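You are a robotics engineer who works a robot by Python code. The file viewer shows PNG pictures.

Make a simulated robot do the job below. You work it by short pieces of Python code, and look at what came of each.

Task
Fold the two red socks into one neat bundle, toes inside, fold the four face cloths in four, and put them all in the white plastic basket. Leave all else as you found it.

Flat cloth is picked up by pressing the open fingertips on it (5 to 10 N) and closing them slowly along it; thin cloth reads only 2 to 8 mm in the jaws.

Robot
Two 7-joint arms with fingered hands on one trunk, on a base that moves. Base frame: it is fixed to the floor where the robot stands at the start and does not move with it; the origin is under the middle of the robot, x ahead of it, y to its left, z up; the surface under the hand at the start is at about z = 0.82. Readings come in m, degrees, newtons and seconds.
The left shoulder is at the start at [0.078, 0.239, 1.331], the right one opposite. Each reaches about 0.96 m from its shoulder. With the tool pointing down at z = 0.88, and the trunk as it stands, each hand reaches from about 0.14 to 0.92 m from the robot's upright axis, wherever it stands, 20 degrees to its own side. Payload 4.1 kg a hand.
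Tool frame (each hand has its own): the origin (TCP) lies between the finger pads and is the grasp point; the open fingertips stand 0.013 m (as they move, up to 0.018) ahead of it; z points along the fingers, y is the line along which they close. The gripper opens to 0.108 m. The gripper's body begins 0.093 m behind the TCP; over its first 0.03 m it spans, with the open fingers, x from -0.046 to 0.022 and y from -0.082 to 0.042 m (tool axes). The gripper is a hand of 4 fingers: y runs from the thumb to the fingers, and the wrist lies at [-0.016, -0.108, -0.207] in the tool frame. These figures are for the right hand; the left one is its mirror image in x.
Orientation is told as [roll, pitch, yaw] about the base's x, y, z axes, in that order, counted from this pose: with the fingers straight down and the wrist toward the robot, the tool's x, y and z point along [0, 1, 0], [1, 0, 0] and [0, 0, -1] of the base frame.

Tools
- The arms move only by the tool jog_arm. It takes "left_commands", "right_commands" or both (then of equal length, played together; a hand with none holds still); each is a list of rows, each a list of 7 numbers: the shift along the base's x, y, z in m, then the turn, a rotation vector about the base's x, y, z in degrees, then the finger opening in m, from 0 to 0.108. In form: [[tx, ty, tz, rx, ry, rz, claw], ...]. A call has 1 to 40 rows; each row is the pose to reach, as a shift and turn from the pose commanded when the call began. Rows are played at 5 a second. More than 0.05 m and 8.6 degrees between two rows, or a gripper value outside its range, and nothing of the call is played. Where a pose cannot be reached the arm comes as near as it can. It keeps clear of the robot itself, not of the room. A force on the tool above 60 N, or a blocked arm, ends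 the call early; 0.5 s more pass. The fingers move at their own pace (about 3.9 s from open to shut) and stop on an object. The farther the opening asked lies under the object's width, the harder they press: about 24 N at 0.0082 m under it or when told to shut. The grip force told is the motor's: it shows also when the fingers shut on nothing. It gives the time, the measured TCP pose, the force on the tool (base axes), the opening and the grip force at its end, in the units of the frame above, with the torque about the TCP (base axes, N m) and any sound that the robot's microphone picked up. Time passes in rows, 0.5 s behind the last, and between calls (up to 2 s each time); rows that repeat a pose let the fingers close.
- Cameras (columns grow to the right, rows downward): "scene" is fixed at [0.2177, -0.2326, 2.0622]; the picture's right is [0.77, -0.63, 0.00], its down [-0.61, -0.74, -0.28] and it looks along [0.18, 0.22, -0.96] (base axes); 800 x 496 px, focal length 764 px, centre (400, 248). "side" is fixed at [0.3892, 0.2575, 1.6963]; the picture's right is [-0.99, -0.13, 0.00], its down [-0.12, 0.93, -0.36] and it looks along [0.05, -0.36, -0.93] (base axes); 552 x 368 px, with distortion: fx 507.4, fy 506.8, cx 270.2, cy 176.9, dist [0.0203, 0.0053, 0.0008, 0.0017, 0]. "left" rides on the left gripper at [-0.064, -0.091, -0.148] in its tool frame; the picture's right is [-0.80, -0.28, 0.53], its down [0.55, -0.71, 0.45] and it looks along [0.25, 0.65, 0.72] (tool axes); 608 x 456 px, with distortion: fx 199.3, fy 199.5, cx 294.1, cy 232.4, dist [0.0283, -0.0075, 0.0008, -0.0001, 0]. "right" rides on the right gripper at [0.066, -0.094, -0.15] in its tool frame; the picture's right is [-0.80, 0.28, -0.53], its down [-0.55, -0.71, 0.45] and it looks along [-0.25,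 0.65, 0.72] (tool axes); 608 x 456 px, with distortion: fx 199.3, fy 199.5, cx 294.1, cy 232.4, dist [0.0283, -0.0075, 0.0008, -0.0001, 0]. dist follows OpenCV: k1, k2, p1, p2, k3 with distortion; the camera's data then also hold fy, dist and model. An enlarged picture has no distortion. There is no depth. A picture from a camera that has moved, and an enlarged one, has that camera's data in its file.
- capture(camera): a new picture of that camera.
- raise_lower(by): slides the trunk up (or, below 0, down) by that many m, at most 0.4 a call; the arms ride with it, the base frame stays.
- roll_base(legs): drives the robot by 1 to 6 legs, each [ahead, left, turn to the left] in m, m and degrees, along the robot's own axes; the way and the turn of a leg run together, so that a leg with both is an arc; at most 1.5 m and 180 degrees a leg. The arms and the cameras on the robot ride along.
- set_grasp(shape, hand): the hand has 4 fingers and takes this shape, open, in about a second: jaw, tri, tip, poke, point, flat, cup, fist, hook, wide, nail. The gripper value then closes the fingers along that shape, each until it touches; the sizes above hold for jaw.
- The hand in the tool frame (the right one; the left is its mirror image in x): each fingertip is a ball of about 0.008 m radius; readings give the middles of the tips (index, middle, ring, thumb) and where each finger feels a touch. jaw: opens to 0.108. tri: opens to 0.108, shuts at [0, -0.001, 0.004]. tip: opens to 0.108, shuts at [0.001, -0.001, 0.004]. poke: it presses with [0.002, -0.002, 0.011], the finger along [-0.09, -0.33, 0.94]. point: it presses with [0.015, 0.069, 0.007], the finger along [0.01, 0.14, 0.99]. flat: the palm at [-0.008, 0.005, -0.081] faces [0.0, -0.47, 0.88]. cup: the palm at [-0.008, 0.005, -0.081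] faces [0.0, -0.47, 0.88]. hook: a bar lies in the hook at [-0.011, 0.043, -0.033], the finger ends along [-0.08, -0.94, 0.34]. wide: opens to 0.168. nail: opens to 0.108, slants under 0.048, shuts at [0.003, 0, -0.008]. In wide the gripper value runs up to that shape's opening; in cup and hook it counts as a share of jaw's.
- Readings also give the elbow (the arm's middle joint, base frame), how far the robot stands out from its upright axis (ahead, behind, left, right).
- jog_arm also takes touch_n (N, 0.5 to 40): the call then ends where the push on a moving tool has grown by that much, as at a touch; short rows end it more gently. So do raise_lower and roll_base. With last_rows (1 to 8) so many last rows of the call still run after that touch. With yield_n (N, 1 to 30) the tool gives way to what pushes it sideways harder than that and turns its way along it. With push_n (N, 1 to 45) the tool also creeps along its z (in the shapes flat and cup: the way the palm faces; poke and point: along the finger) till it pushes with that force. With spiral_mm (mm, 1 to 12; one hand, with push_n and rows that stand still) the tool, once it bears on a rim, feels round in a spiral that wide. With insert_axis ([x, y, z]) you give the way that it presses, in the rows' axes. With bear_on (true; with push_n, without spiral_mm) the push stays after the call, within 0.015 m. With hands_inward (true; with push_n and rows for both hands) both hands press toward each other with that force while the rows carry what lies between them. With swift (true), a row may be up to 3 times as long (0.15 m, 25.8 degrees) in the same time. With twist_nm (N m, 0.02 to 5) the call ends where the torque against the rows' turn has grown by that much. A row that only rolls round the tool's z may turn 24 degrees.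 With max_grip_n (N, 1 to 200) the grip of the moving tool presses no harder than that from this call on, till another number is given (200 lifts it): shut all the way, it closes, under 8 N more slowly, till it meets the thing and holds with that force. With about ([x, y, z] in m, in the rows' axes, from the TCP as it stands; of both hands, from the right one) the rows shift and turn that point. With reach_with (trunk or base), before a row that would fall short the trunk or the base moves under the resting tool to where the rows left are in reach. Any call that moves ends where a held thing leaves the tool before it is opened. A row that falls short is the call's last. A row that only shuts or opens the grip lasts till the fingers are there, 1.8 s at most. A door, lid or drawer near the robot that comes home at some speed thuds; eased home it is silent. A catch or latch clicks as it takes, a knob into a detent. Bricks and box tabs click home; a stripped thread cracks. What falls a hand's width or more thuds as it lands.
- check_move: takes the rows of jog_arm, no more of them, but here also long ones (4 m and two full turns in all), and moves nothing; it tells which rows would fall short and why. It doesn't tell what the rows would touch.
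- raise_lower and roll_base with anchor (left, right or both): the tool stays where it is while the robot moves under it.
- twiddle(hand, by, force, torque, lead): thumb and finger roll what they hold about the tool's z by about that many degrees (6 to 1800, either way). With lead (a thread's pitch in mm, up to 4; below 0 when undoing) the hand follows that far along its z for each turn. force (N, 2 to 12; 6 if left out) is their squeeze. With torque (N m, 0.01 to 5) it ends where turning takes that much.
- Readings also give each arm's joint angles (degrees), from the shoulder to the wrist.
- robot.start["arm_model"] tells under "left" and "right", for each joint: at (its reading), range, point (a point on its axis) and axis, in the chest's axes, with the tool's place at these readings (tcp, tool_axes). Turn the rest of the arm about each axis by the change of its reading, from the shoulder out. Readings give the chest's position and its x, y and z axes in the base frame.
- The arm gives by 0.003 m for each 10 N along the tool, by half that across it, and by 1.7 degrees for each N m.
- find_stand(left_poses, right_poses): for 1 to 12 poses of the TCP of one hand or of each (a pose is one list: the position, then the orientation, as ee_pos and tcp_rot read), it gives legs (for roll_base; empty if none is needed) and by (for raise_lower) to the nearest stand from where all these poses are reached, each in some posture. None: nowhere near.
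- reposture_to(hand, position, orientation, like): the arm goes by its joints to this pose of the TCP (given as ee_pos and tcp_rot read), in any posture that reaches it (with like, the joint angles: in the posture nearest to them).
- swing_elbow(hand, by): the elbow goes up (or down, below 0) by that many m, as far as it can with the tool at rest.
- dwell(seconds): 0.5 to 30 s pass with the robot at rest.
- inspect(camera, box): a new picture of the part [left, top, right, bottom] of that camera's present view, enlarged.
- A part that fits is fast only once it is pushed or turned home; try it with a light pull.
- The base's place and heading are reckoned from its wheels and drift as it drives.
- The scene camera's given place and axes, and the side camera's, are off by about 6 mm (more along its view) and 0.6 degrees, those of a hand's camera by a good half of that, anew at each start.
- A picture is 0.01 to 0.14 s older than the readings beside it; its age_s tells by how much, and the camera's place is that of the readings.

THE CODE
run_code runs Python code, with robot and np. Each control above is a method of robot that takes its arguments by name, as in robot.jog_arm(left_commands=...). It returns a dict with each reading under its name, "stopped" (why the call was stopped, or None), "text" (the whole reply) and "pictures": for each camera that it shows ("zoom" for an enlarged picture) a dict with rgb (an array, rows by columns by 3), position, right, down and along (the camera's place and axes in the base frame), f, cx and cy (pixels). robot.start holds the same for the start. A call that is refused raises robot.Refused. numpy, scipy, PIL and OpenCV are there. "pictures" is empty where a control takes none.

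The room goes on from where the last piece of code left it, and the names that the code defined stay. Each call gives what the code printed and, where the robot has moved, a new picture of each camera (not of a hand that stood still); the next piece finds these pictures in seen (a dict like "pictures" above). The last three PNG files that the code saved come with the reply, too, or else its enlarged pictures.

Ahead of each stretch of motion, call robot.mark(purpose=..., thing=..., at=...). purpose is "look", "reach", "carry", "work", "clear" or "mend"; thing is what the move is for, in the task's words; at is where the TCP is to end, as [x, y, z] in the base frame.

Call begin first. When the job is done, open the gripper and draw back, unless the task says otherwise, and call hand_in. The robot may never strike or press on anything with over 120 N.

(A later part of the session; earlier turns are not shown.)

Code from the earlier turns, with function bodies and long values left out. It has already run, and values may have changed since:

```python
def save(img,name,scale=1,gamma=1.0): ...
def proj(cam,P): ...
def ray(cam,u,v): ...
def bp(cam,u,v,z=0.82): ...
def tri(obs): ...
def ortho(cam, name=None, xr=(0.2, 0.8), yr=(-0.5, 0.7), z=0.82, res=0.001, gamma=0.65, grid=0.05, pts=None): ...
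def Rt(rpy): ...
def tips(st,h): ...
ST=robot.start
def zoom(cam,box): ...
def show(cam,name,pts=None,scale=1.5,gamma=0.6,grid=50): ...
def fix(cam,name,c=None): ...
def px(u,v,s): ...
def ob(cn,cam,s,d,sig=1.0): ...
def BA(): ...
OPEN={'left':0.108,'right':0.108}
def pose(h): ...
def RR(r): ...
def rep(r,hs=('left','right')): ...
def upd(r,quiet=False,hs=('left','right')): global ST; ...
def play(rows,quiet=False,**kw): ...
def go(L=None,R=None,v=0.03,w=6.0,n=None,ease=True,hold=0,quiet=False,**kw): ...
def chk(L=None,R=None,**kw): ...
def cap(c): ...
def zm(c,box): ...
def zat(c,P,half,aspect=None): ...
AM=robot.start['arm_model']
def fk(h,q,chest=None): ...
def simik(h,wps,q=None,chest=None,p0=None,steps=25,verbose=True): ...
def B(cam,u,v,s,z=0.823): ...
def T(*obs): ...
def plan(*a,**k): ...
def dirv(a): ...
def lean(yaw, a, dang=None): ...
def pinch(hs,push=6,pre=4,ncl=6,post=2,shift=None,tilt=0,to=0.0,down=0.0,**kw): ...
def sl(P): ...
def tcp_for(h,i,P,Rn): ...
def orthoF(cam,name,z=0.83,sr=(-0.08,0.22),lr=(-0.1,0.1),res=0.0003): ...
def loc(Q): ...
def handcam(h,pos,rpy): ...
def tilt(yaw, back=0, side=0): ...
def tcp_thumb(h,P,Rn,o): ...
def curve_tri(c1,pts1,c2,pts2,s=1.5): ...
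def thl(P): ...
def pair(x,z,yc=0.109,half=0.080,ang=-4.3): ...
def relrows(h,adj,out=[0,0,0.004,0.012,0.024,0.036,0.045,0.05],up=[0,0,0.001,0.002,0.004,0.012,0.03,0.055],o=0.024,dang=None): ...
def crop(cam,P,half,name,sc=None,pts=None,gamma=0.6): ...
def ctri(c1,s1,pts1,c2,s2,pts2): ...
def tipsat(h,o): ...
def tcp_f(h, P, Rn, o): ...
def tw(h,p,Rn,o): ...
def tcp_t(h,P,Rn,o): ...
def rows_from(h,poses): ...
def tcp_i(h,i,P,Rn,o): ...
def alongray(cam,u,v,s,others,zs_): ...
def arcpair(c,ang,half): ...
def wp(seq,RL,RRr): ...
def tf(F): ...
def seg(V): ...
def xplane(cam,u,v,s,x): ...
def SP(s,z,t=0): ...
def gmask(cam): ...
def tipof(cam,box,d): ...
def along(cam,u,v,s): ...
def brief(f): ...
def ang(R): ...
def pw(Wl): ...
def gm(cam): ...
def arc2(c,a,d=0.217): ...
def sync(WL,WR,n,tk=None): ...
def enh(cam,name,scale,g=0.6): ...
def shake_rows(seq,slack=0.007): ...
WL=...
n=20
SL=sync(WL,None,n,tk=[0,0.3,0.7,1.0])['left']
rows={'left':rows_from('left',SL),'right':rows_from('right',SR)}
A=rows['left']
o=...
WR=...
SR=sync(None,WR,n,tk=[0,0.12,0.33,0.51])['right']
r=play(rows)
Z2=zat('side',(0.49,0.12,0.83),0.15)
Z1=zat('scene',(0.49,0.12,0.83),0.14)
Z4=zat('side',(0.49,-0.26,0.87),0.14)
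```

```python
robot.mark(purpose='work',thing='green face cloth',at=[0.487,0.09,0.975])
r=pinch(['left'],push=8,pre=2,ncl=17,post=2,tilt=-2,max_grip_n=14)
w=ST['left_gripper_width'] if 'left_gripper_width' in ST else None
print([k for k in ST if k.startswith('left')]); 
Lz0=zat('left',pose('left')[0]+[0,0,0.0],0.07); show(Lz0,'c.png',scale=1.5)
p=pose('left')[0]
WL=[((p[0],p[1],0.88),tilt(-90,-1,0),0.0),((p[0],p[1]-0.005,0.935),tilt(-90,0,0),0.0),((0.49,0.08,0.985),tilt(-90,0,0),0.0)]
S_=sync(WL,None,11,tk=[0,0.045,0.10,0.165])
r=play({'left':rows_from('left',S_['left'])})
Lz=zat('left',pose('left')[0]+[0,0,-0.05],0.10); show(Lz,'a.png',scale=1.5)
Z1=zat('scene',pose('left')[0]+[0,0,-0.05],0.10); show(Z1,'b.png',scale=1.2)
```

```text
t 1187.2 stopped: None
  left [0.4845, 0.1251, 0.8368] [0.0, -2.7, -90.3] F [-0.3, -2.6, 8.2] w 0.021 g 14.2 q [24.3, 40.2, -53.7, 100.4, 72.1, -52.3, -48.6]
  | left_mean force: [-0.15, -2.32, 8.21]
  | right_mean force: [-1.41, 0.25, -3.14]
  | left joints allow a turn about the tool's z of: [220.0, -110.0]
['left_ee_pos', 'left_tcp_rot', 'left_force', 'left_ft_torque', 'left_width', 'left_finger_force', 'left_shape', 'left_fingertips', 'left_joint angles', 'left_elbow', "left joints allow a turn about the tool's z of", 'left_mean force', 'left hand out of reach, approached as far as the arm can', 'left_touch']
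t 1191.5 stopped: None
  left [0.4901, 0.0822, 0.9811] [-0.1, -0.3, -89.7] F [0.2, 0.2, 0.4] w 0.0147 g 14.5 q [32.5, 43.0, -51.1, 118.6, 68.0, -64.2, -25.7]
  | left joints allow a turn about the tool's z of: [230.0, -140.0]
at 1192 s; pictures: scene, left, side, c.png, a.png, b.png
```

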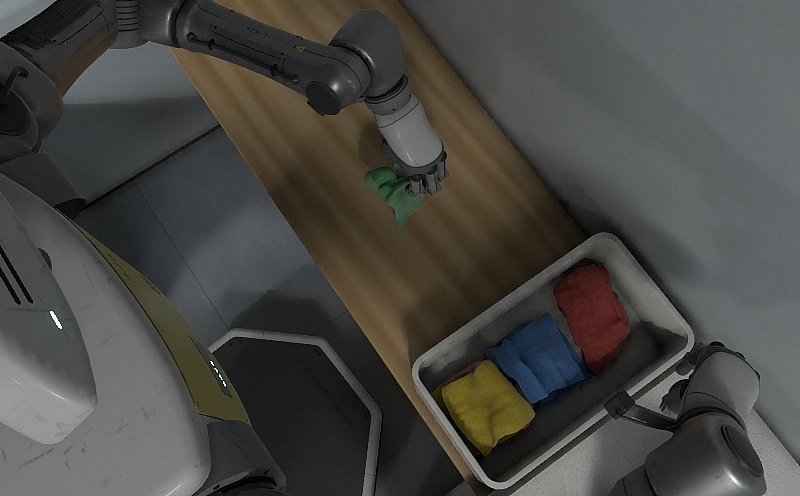

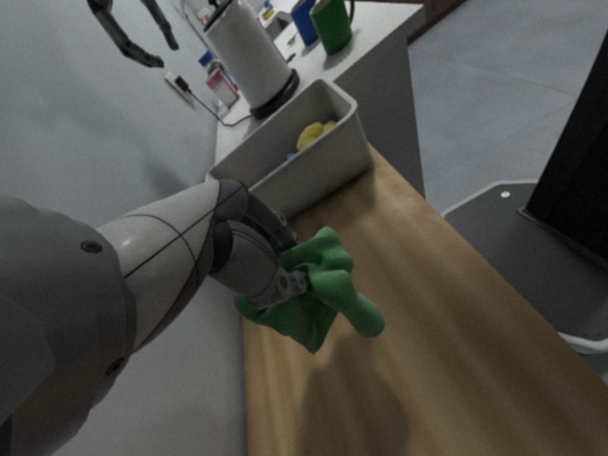

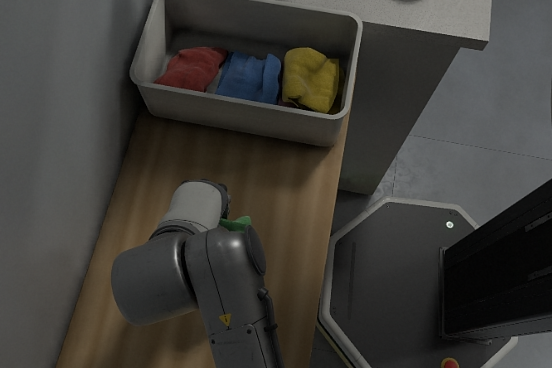

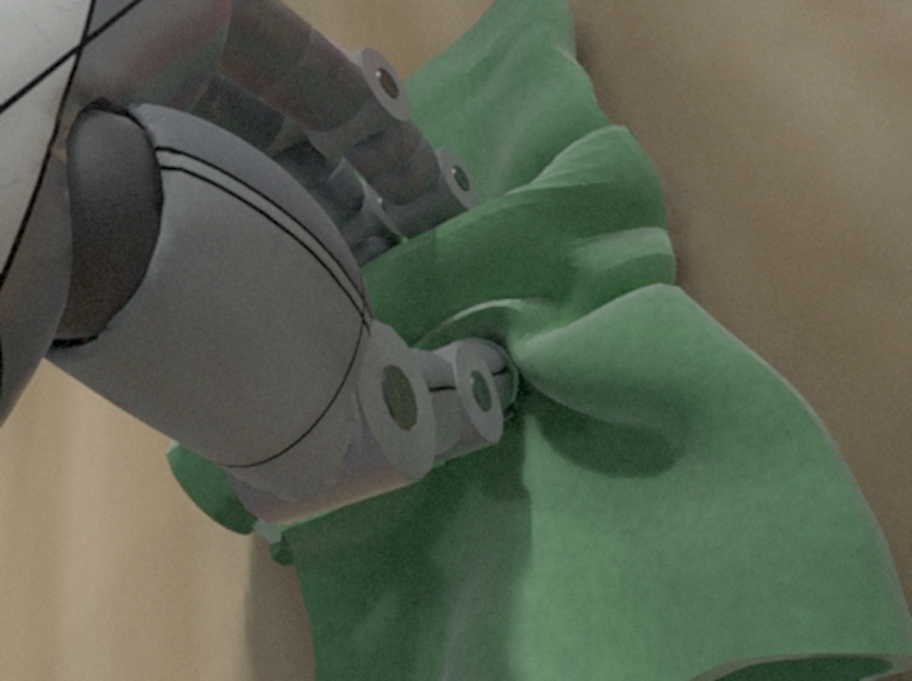

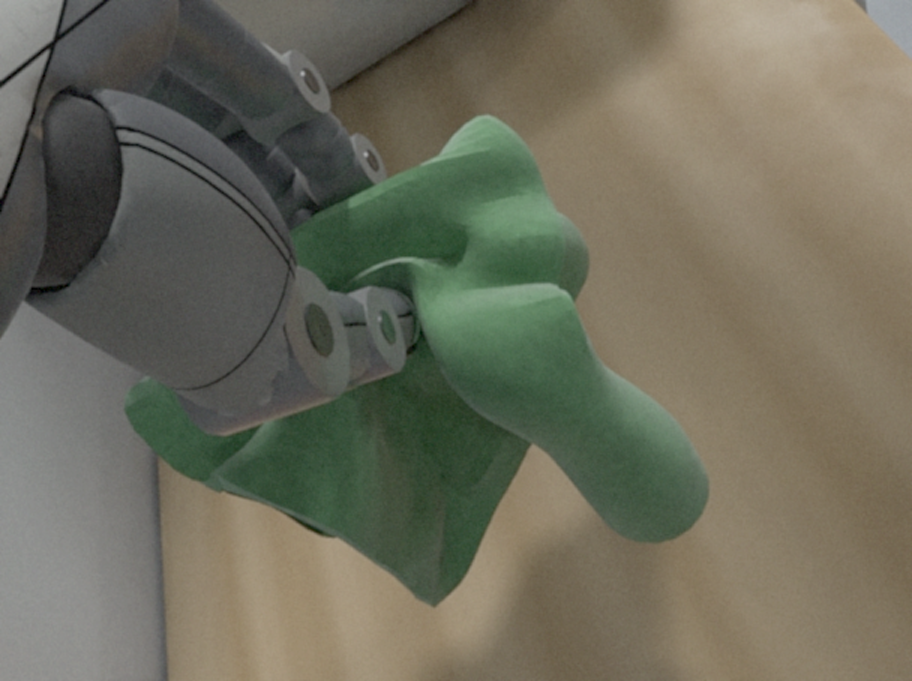

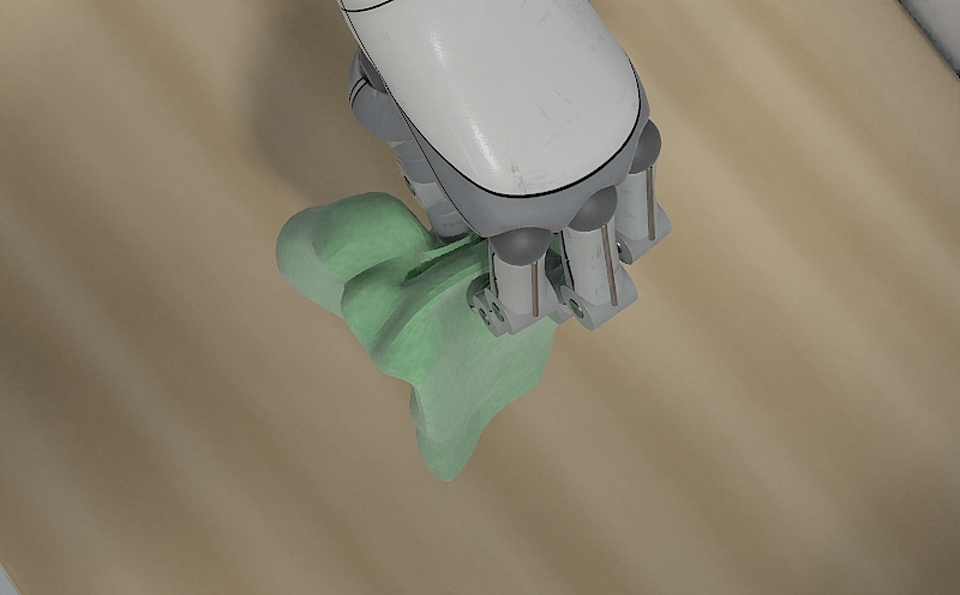

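```python
print(pose('left')[0], np.round(tips(ST,'left'),3))
Lz=zat('left',pose('left')[0]+[0,0,-0.05],0.10); Z1=zat('scene',pose('left')[0]+[0,0,-0.05],0.10)
Cr=cap('right'); print(proj(Cr,pose('left')[0]))
show(Lz,'a.png',scale=1.5); show(Z1,'b.png',scale=1.2)
Z2=zat('side',pose('left')[0]+[-0.03,0,-0.04],0.08); show(Z2,'c.png',scale=1.6)
for a,b in [((690,510),(280,250)),((585,260),(343,310)),((487,117),(385,372)),((487,117),(447,480)),((437,603),(280,250)),((585,260),(447,480))]:
    print(a,b,T((Lz,*a,1.5),(Z1,*b,1.2)))
```

```text
[0.4901 0.0822 0.9811] [[0.482 0.068 0.978]
 [0.5   0.066 0.977]
 [0.517 0.071 0.981]
 [0.49  0.093 0.98 ]]
[-99.2094  93.0453]
(690, 510) (280, 250) (array([0.4535, 0.1427, 0.9172]), np.float64(6.9))
(585, 260) (343, 310) (array([0.4431, 0.0972, 0.9674]), np.float64(1.8))
(487, 117) (385, 372) (array([0.4398, 0.0656, 0.99  ]), np.float64(8.9))
(487, 117) (447, 480) (array([0.4428, 0.0348, 0.9505]), np.float64(11.7))
(437, 603) (280, 250) (array([0.4654, 0.1381, 0.9833]), np.float64(89.1))
(585, 260) (447, 480) (array([0.4523, 0.0527, 0.876 ]), np.float64(0.8))
at 1192 s; pictures: a.png, b.png, c.png
```

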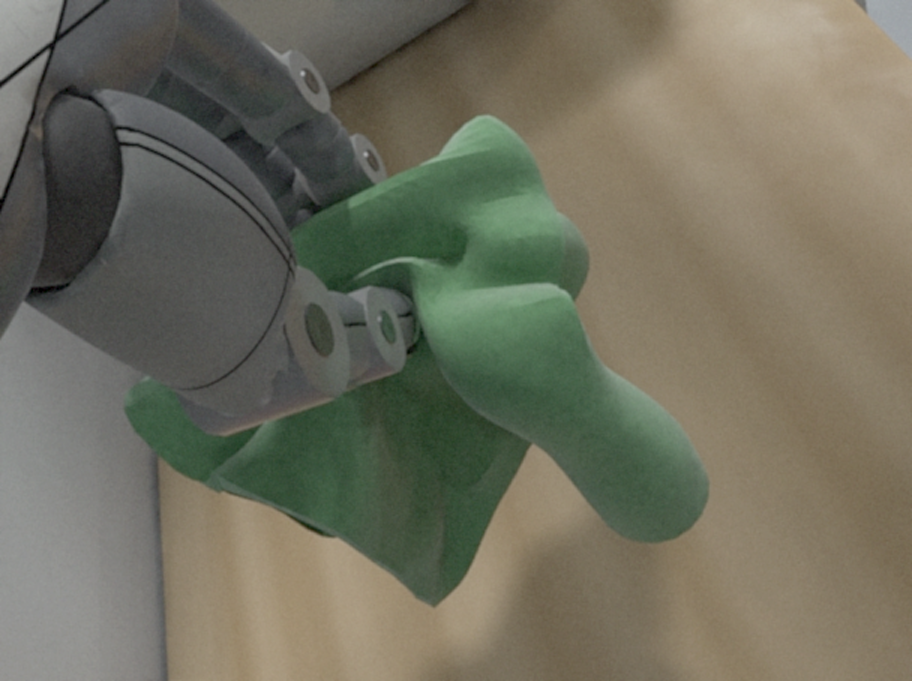

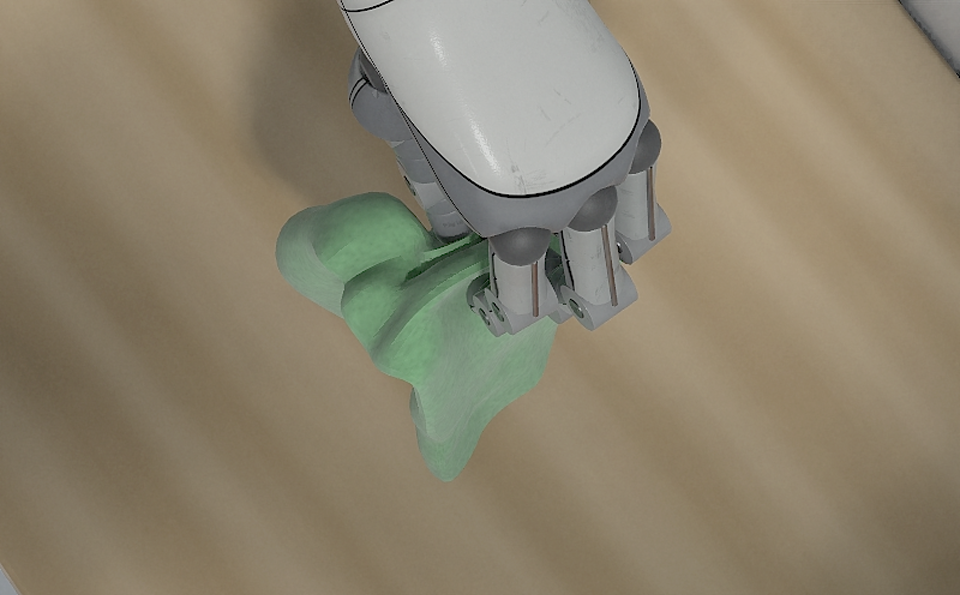

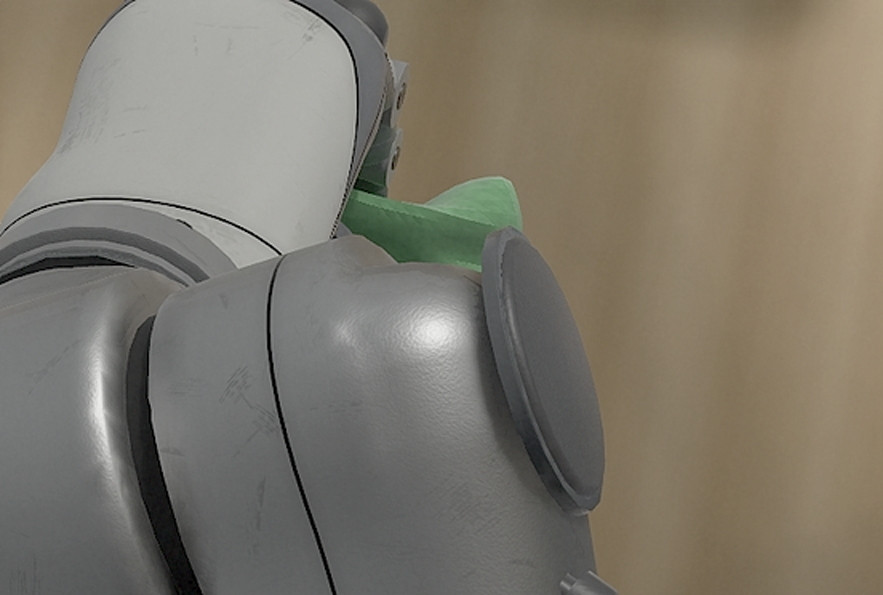

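```python
Z4=zat('side',(0.49,-0.26,0.87),0.14); Z5=zat('scene',(0.49,-0.26,0.87),0.13); Z6=zat('right',(0.49,-0.24,0.87),0.14)
show(Z4,'a.png',scale=1.6); show(Z5,'b.png',scale=1.2); show(Z6,'c.png',scale=1.5)
print('yellow far edge',B(Z4,570,300,1.6,0.88),B(Z4,567,390,1.6,0.87),B(Z4,580,210,1.6,0.88))
print('blue ridge',B(Z4,520,230,1.6,0.86),B(Z4,500,400,1.6,0.86))
print('socks near edge',B(Z4,350,210,1.6,0.85),B(Z4,268,360,1.6,0.85))
print('rim',B(Z4,420,400,1.6,0.95),B(Z4,420,415,1.6,0.95),B(Z4,600,28,1.6,0.95))
XB=0.503
WL=[((0.499,-0.05,0.995),tilt(-90,0,0),0.0),((XB,-0.15,0.995),tilt(-90,0,0),0.0),((XB,-0.195,0.965),tilt(-90,0,0),0.0),((XB,-0.228,0.915),tilt(-90,0,0),0.0),((XB,-0.283,0.884),tilt(-90,0,0),0.0)]
S_=sync(WL,None,20,tk=[0,0.09,0.17,0.23,0.30,0.38])
rows={'left':rows_from('left',S_['left'])}
print(np.array([s[0] for s in S_['left']]).round(3))
r=robot.check_move(left_commands=rows['left'].tolist()); print(r['text'])
```

```text
yellow far edge [ 0.4276 -0.2487  0.88  ] [ 0.4237 -0.2067  0.87  ] [ 0.4288 -0.2986  0.88  ]
blue ridge [ 0.4574 -0.2971  0.86  ] [ 0.4548 -0.203   0.86  ]
socks near edge [ 0.543  -0.3044  0.85  ] [ 0.5688 -0.2158  0.85  ]
rim [ 0.4809 -0.1491  0.95  ] [ 0.4799 -0.1421  0.95  ] [ 0.4276 -0.3482  0.95  ]
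[[ 0.491  0.066  0.983]
 [ 0.493  0.046  0.986]
 [ 0.495  0.023  0.99 ]
 [ 0.496 -0.002  0.992]
 [ 0.498 -0.03   0.994]
 [ 0.499 -0.059  0.995]
 [ 0.501 -0.089  0.995]
 [ 0.502 -0.119  0.995]
 [ 0.503 -0.146  0.995]
 [ 0.503 -0.167  0.99 ]
 [ 0.503 -0.185  0.975]
 [ 0.503 -0.199  0.96 ]
 [ 0.503 -0.21   0.942]
 [ 0.503 -0.22   0.925]
 [ 0.503 -0.231  0.913]
 [ 0.503 -0.242  0.903]
 [ 0.503 -0.254  0.896]
 [ 0.503 -0.265  0.89 ]
 [ 0.503 -0.275  0.886]
 [ 0.503 -0.283  0.884]]
every row is in reach
left fingertips at the last pose, as now bent (base frame): [[0.495, -0.297, 0.881], [0.513, -0.299, 0.881], [0.53, -0.294, 0.884], [0.502, -0.272, 0.883]]
at 1192 s; pictures: scene, side, a.png, b.png, c.png
```

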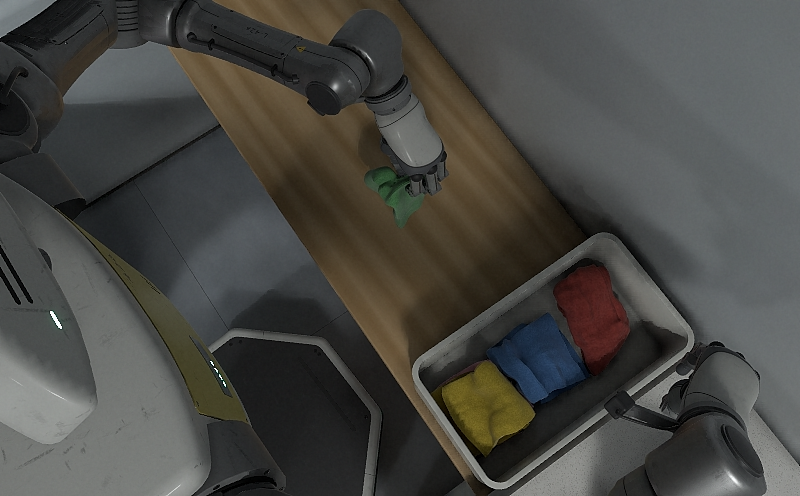

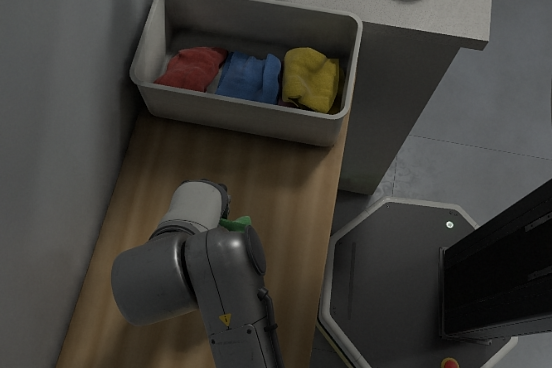

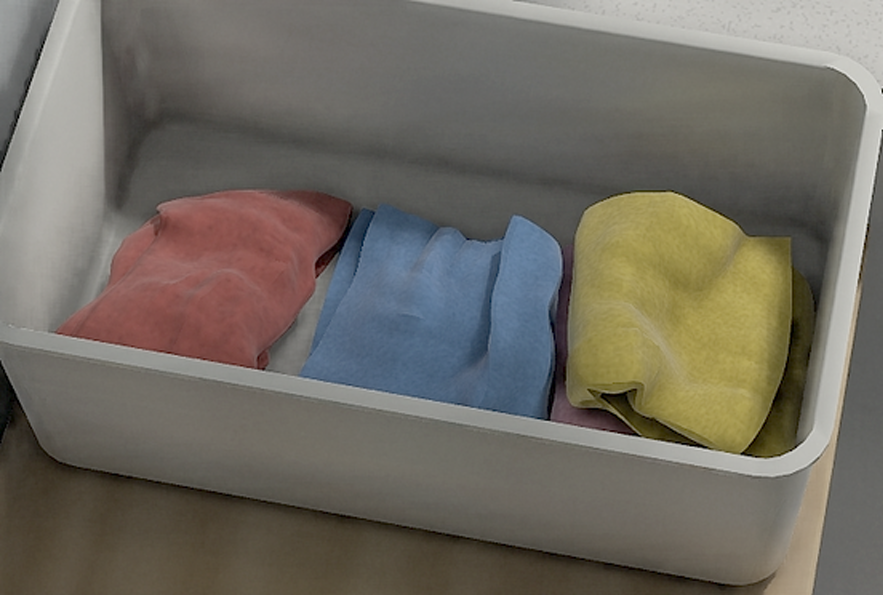

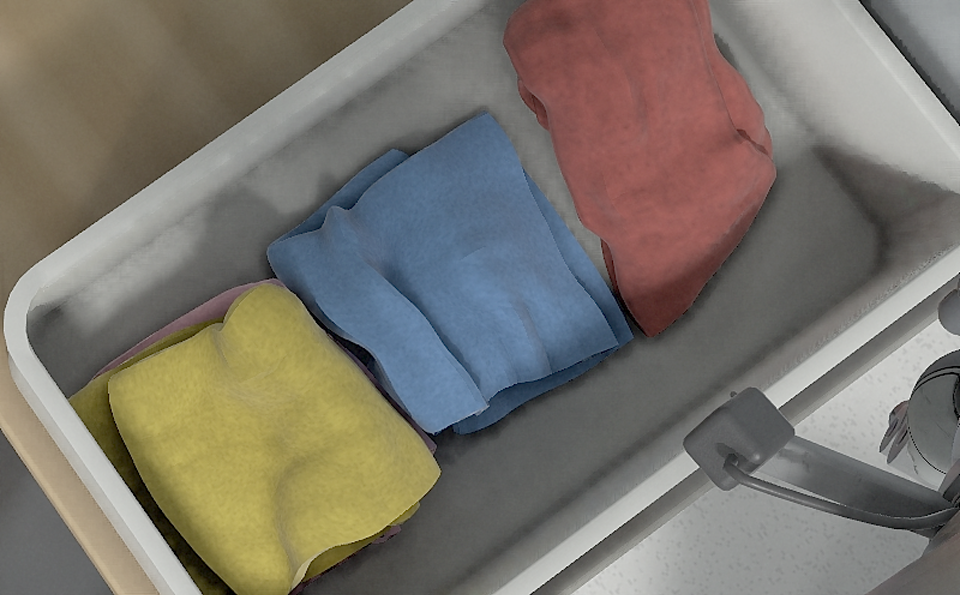

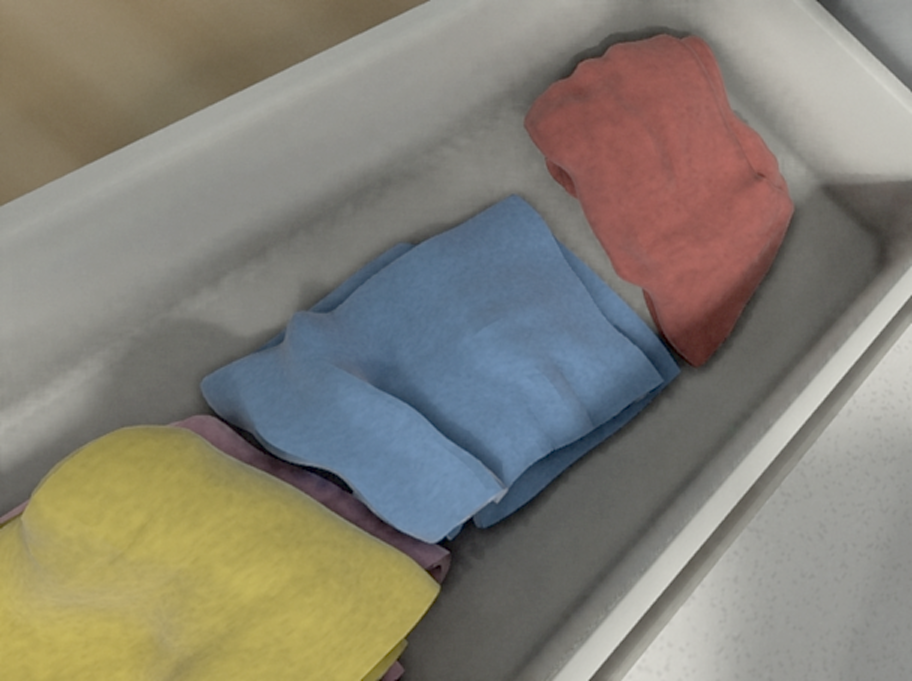

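```python
XB=0.498
WL=[((0.496,-0.05,0.995),tilt(-90,0,0),0.0),((XB,-0.15,0.995),tilt(-90,0,0),0.0),((XB,-0.195,0.965),tilt(-90,0,0),0.0),((XB,-0.228,0.915),tilt(-90,0,0),0.0),((XB,-0.283,0.884),tilt(-90,0,0),0.0)]
S_=sync(WL,None,20,tk=[0,0.09,0.17,0.23,0.30,0.38])
rows={'left':rows_from('left',S_['left'])}
robot.mark(purpose='carry',thing='green face cloth',at=[XB,-0.283,0.884])
r=play(rows)
Z6=zat('right',(0.495,-0.24,0.88),0.12); show(Z6,'a.png',scale=1.5)
Z5=zat('scene',(0.495,-0.24,0.88),0.11); show(Z5,'b.png',scale=1.2)
Lz=zat('left',(0.495,-0.235,0.87),0.10); show(Lz,'c.png',scale=1.5)
```

```text
t 1196.5 stopped: None
  left [0.4979, -0.2826, 0.8841] [0.1, 0.4, -90.3] F [1.3, 0.4, 1.2] w 0.0147 g 13.2 q [52.8, -5.6, -75.3, 64.7, 58.0, -45.7, -15.1]
  | left joints allow a turn about the tool's z of: [30.0, -40.0]
at 1196 s; pictures: scene, left, side, a.png, b.png, c.png
```

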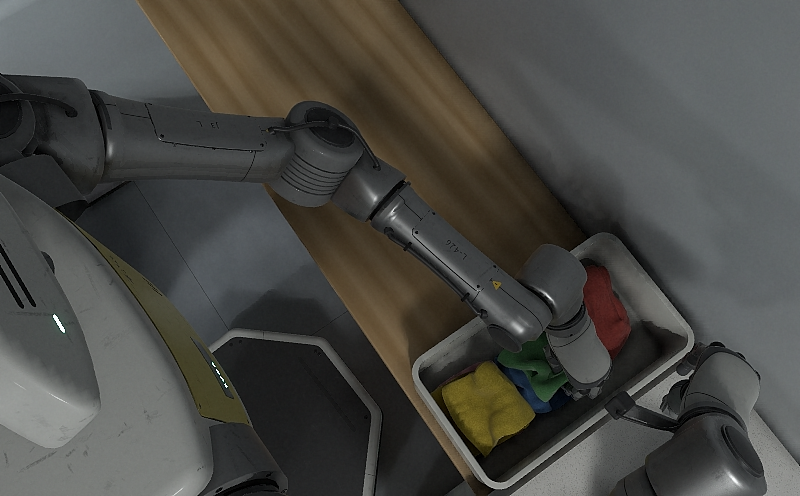

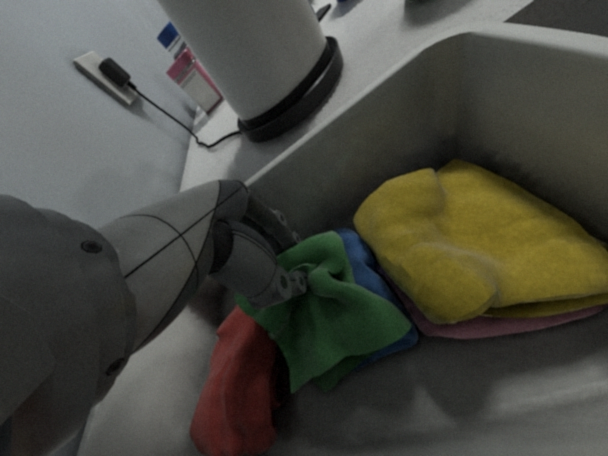

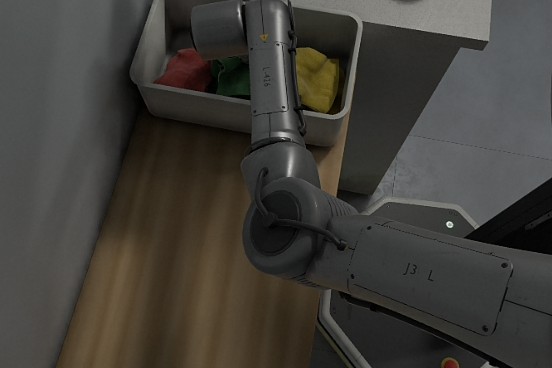

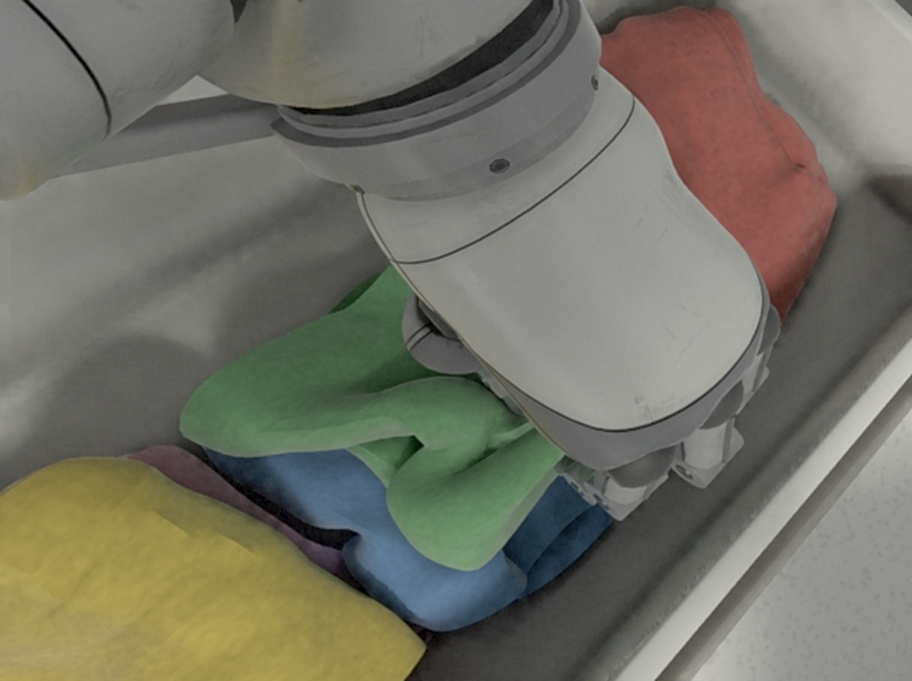

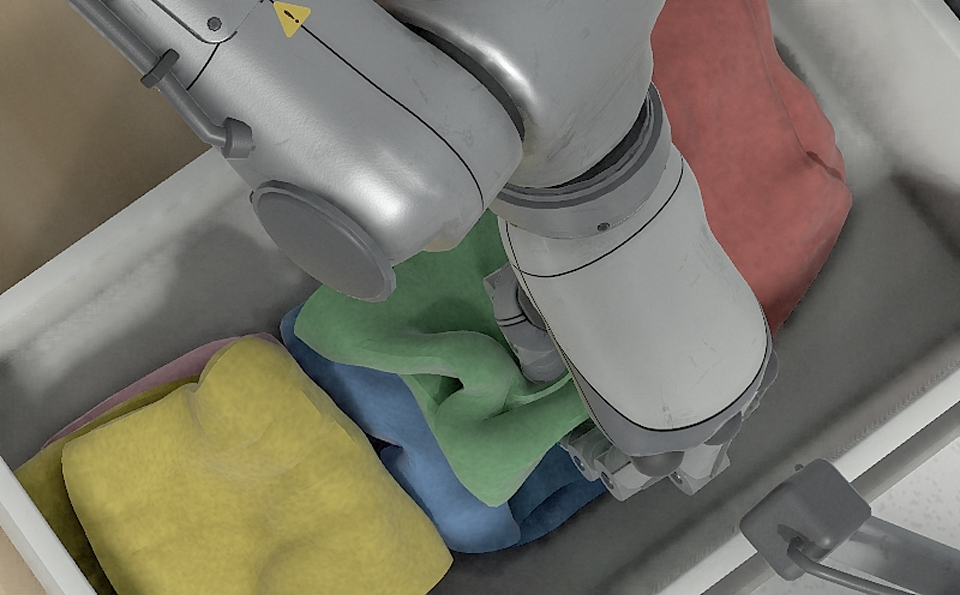

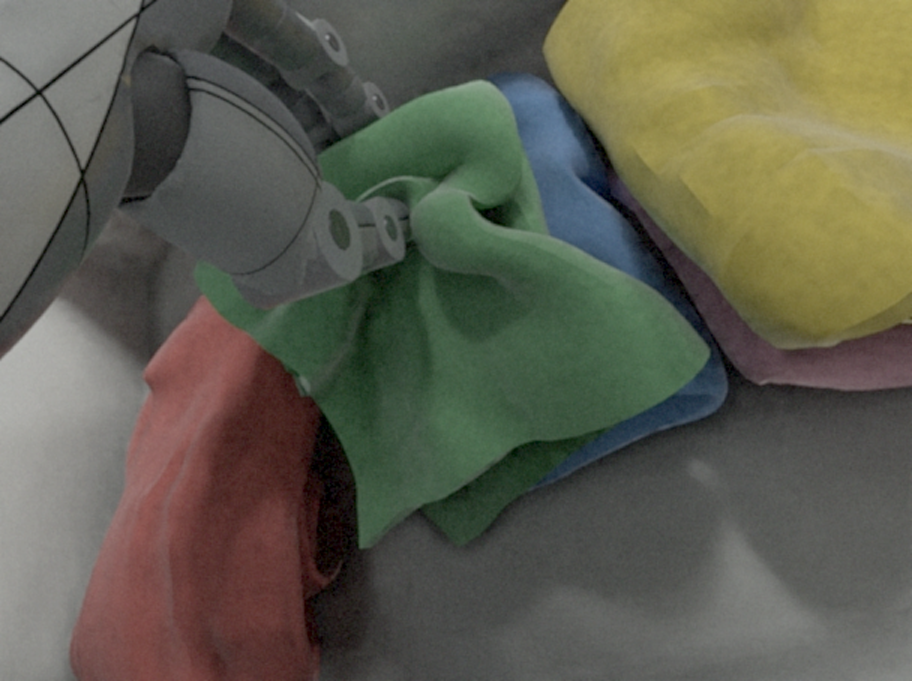

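```python
for z in (0.83,0.845,0.86): print(z,'top far',B(Lz,365,547,1.5,z).round(3),'bottom far',B(Lz,462,545,1.5,z).round(3))
print('top near',T((Lz,710,355,1.5),(Z6,181,428,1.5),(Z5,296,328,1.2)))
print('fold near',T((Lz,490,85,1.5),(Z6,475,568,1.5),(Z5,497,503,1.2)))
print('pleat',T((Lz,470,198,1.5),(Z6,420,440,1.5),(Z5,462,385,1.2)))
print('blue near-left',T((Lz,725,400,1.5),(Z5,281,322,1.2)))
print('bottom far',T((Lz,462,545,1.5),(Z6,392,266,1.5)))
Z4=zat('side',(0.515,-0.24,0.87),0.09); show(Z4,'a.png',scale=1.6)
Lz2=zat('left',(0.50,-0.215,0.85),0.07); enh(Lz2,'b.png',1.5)
print(np.round(tips(ST,'left'),3))
```

```text
0.83 top far [ 0.567 -0.204  0.83 ] bottom far [ 0.533 -0.195  0.83 ]
0.845 top far [ 0.557 -0.203  0.845] bottom far [ 0.525 -0.194  0.845]
0.86 top far [ 0.548 -0.202  0.86 ] bottom far [ 0.518 -0.194  0.86 ]
top near (array([ 0.4369, -0.2062,  0.8745]), np.float64(2.7))
fold near (array([ 0.4498, -0.2997,  0.8784]), np.float64(2.3))
pleat (array([ 0.4665, -0.2599,  0.8948]), np.float64(2.2))
blue near-left (array([ 0.4417, -0.2005,  0.8296]), np.float64(2.6))
bottom far (array([ 0.51  , -0.1979,  0.8654]), np.float64(19.6))
[[ 0.49  -0.296  0.88 ]
 [ 0.508 -0.299  0.88 ]
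 [ 0.525 -0.294  0.884]
 [ 0.498 -0.272  0.883]]
at 1196 s; pictures: a.png, b.png
```

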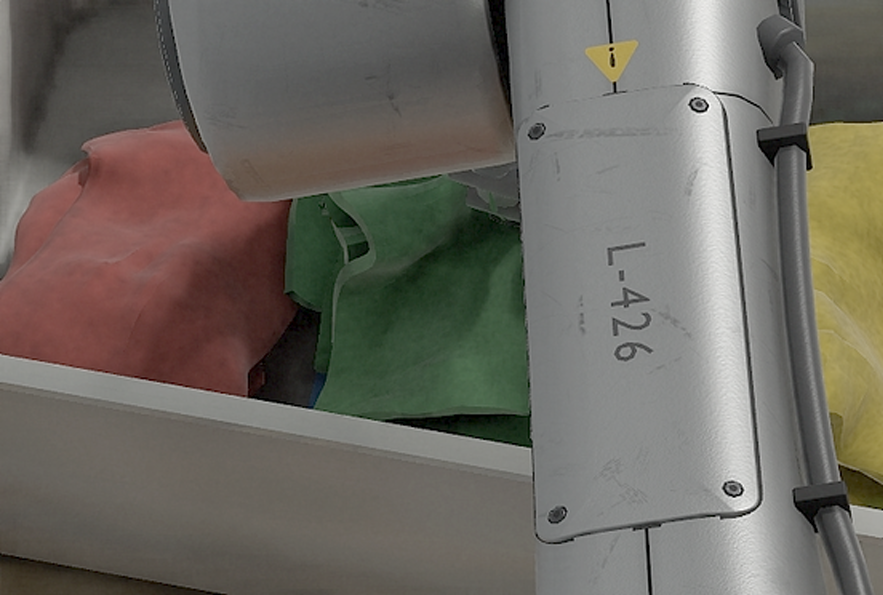

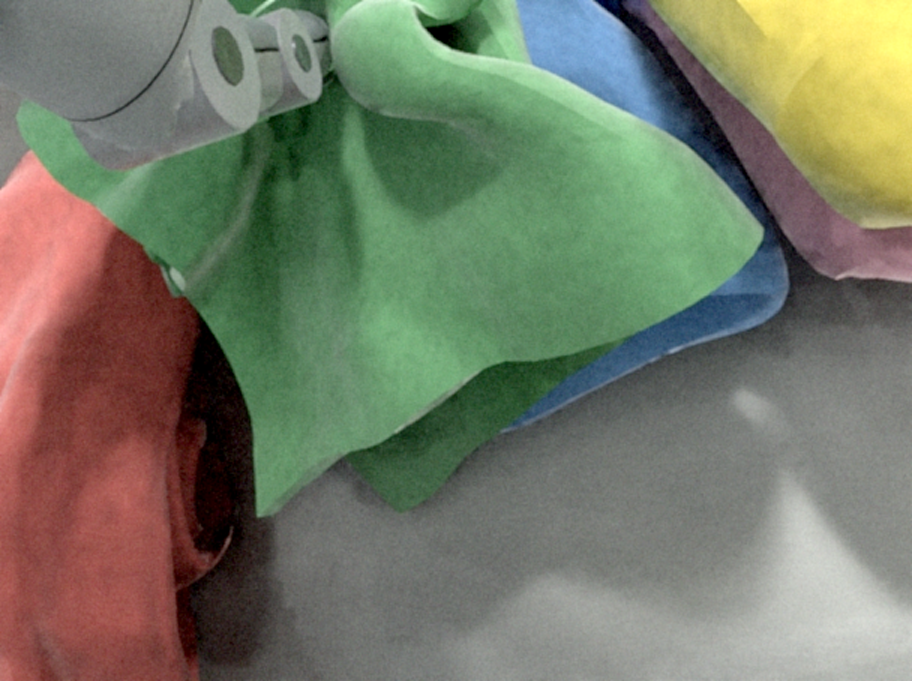

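```python
rows=[[0,0.002,-0.002,0,0,0,0.042],[0,0.005,-0.003,0,0,0,0.042],[0,0.008,-0.003,0,0,0,0.042],[0,0.011,-0.003,0,0,0,0.042],[0,0.013,-0.003,0,0,0,0.042],[0,0.014,-0.002,0,0,0,0.042],
 [0,0.014,0.004,0,0,0,0.042],[0,0.014,0.016,0,0,0,0.042],[0,0.014,0.034,0,0,0,0.042],[0,0.016,0.058,0,0,0,0.042],[0,0.025,0.085,0,0,0,0.042],[0,0.045,0.110,0,0,0,0.042],[0,0.075,0.128,0,0,0,0.042],[0,0.112,0.138,0,0,0,0.042],[0,0.15,0.143,0,0,0,0.042],[0,0.18,0.145,0,0,0,0.042],[0,0.195,0.146,0,0,0,0.042]]
rows={'left':np.array(rows,float)}
r=robot.check_move(left_commands=rows['left'].tolist()); print(r['text'].split('\n')[0])
robot.mark(purpose='clear',thing='green face cloth',at=[0.498,-0.088,1.03])
r=play(rows,max_grip_n=200)
Z6=zat('right',(0.495,-0.25,0.87),0.10); show(Z6,'a.png',scale=1.5)
Z5=zat('scene',(0.495,-0.25,0.87),0.10); show(Z5,'b.png',scale=1.2)
Lz=zat('left',(0.495,-0.25,0.87),0.10); show(Lz,'c.png',scale=1.5)
```

```text
every row is in reach
t 1200.3 stopped: None
  left [0.4975, -0.088, 1.0303] [0.1, 0.2, -90.3] F [-0.3, 0.6, -0.2] w 0.0437 g 0.1 q [59.9, 31.5, -75.9, 112.3, 63.5, -51.5, 0.7]
  | left joints allow a turn about the tool's z of: [180.0, -100.0]
at 1200 s; pictures: scene, left, side, a.png, b.png, c.png
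```

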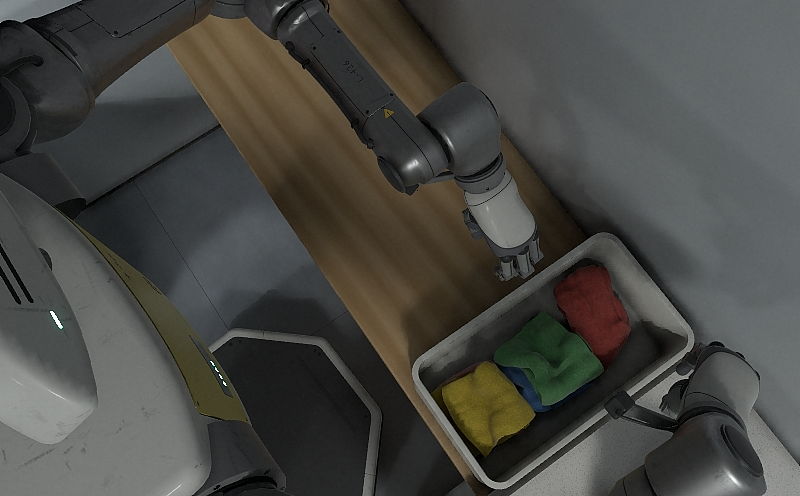

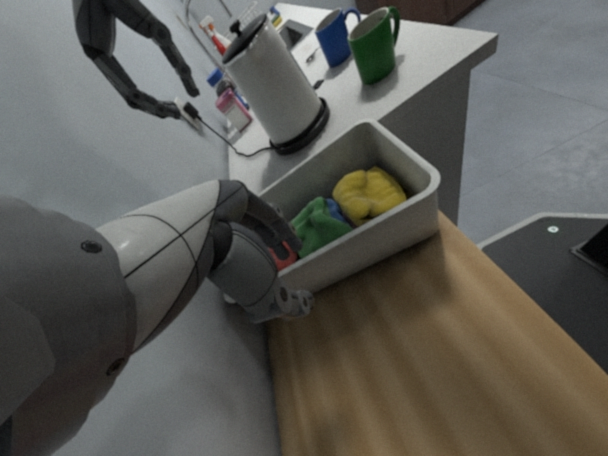

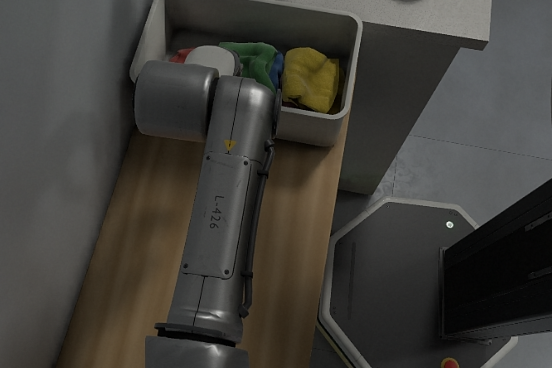

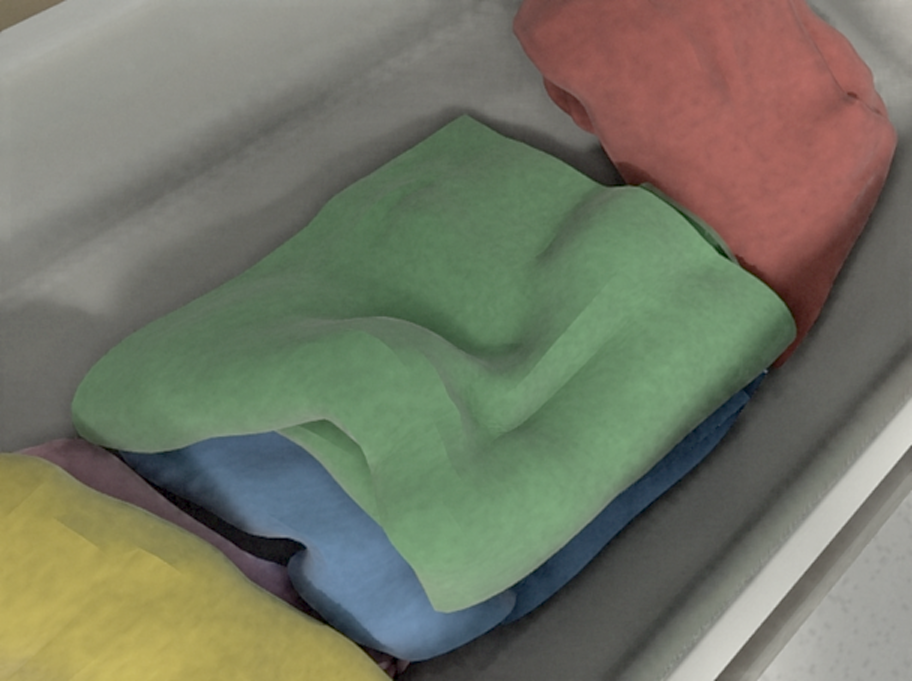

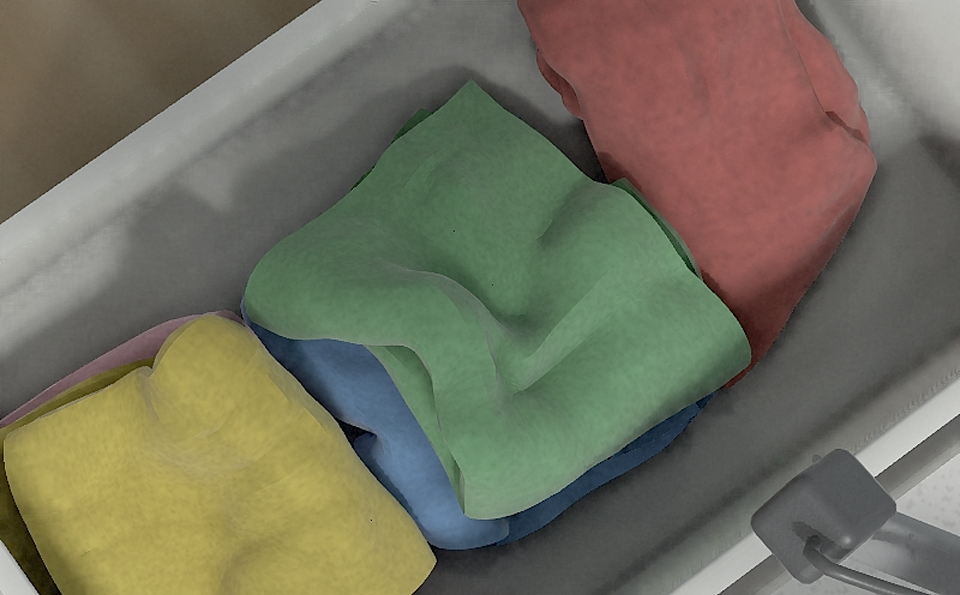

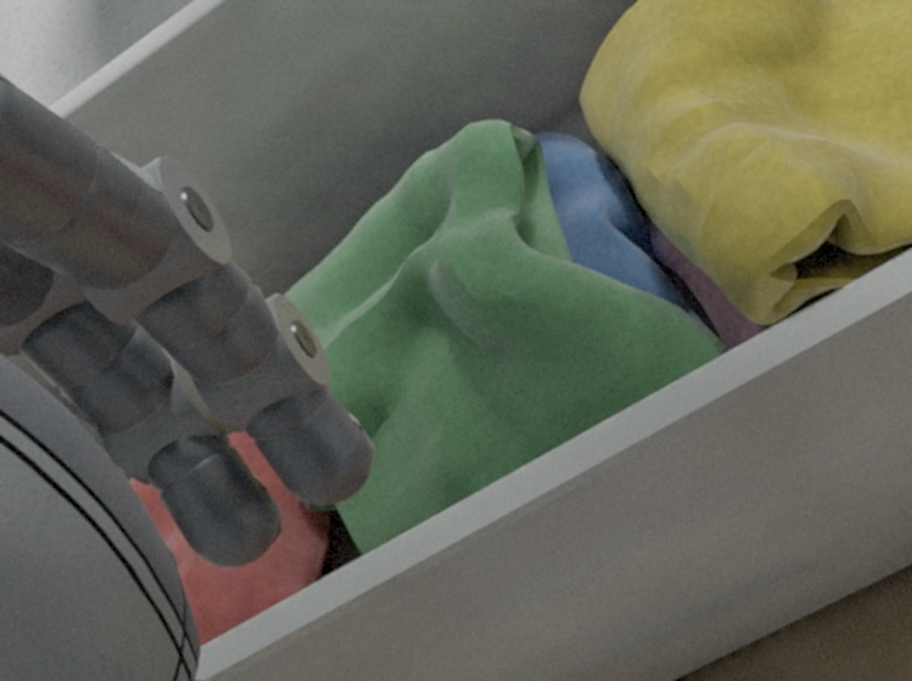

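```python
Z4=zat('side',(0.49,-0.27,0.87),0.09); show(Z4,'a.png',scale=1.6)
pts={'far-left':[(Z6,465,115,1.5),(Z5,470,80,1.2)],'near-left':[(Z6,73,410,1.5),(Z5,245,300,1.2)],
'near-right':[(Z6,440,611,1.5),(Z5,468,517,1.2),(Lz,505,122,1.5)],'far-right':[(Z6,795,335,1.5),(Z5,750,360,1.2)],
'hump':[(Z6,365,425,1.5),(Z5,425,365,1.2),(Lz,518,222,1.5)],'dent':[(Z6,495,350,1.5),(Z5,520,322,1.2)],'far hump':[(Z6,635,187,1.5),(Z5,615,184,1.2)]}
G={}
for k,v in pts.items():
    G[k],e=T(*v); print(k,G[k].round(3),round(e,1))
print('bottom far corner',B(Z5,420,109,1.2,0.835).round(3))
Z7=zat('right',(0.49,-0.25,0.86),0.17); show(Z7,'b.png',scale=1.5)
Z8=zat('scene',(0.49,-0.25,0.87),0.16); show(Z8,'c.png',scale=1.2)
```

```text
far-left [ 0.553 -0.191  0.834] 0.7
near-left [ 0.435 -0.2    0.865] 3.7
near-right [ 0.445 -0.301  0.88 ] 7.9
far-right [ 0.555 -0.323  0.859] 0.3
hump [ 0.462 -0.255  0.892] 8.7
dent [ 0.495 -0.264  0.892] 0.9
far hump [ 0.561 -0.25   0.856] 0.9
bottom far corner [ 0.531 -0.188  0.835]
at 1200 s; pictures: a.png, b.png, c.png
```

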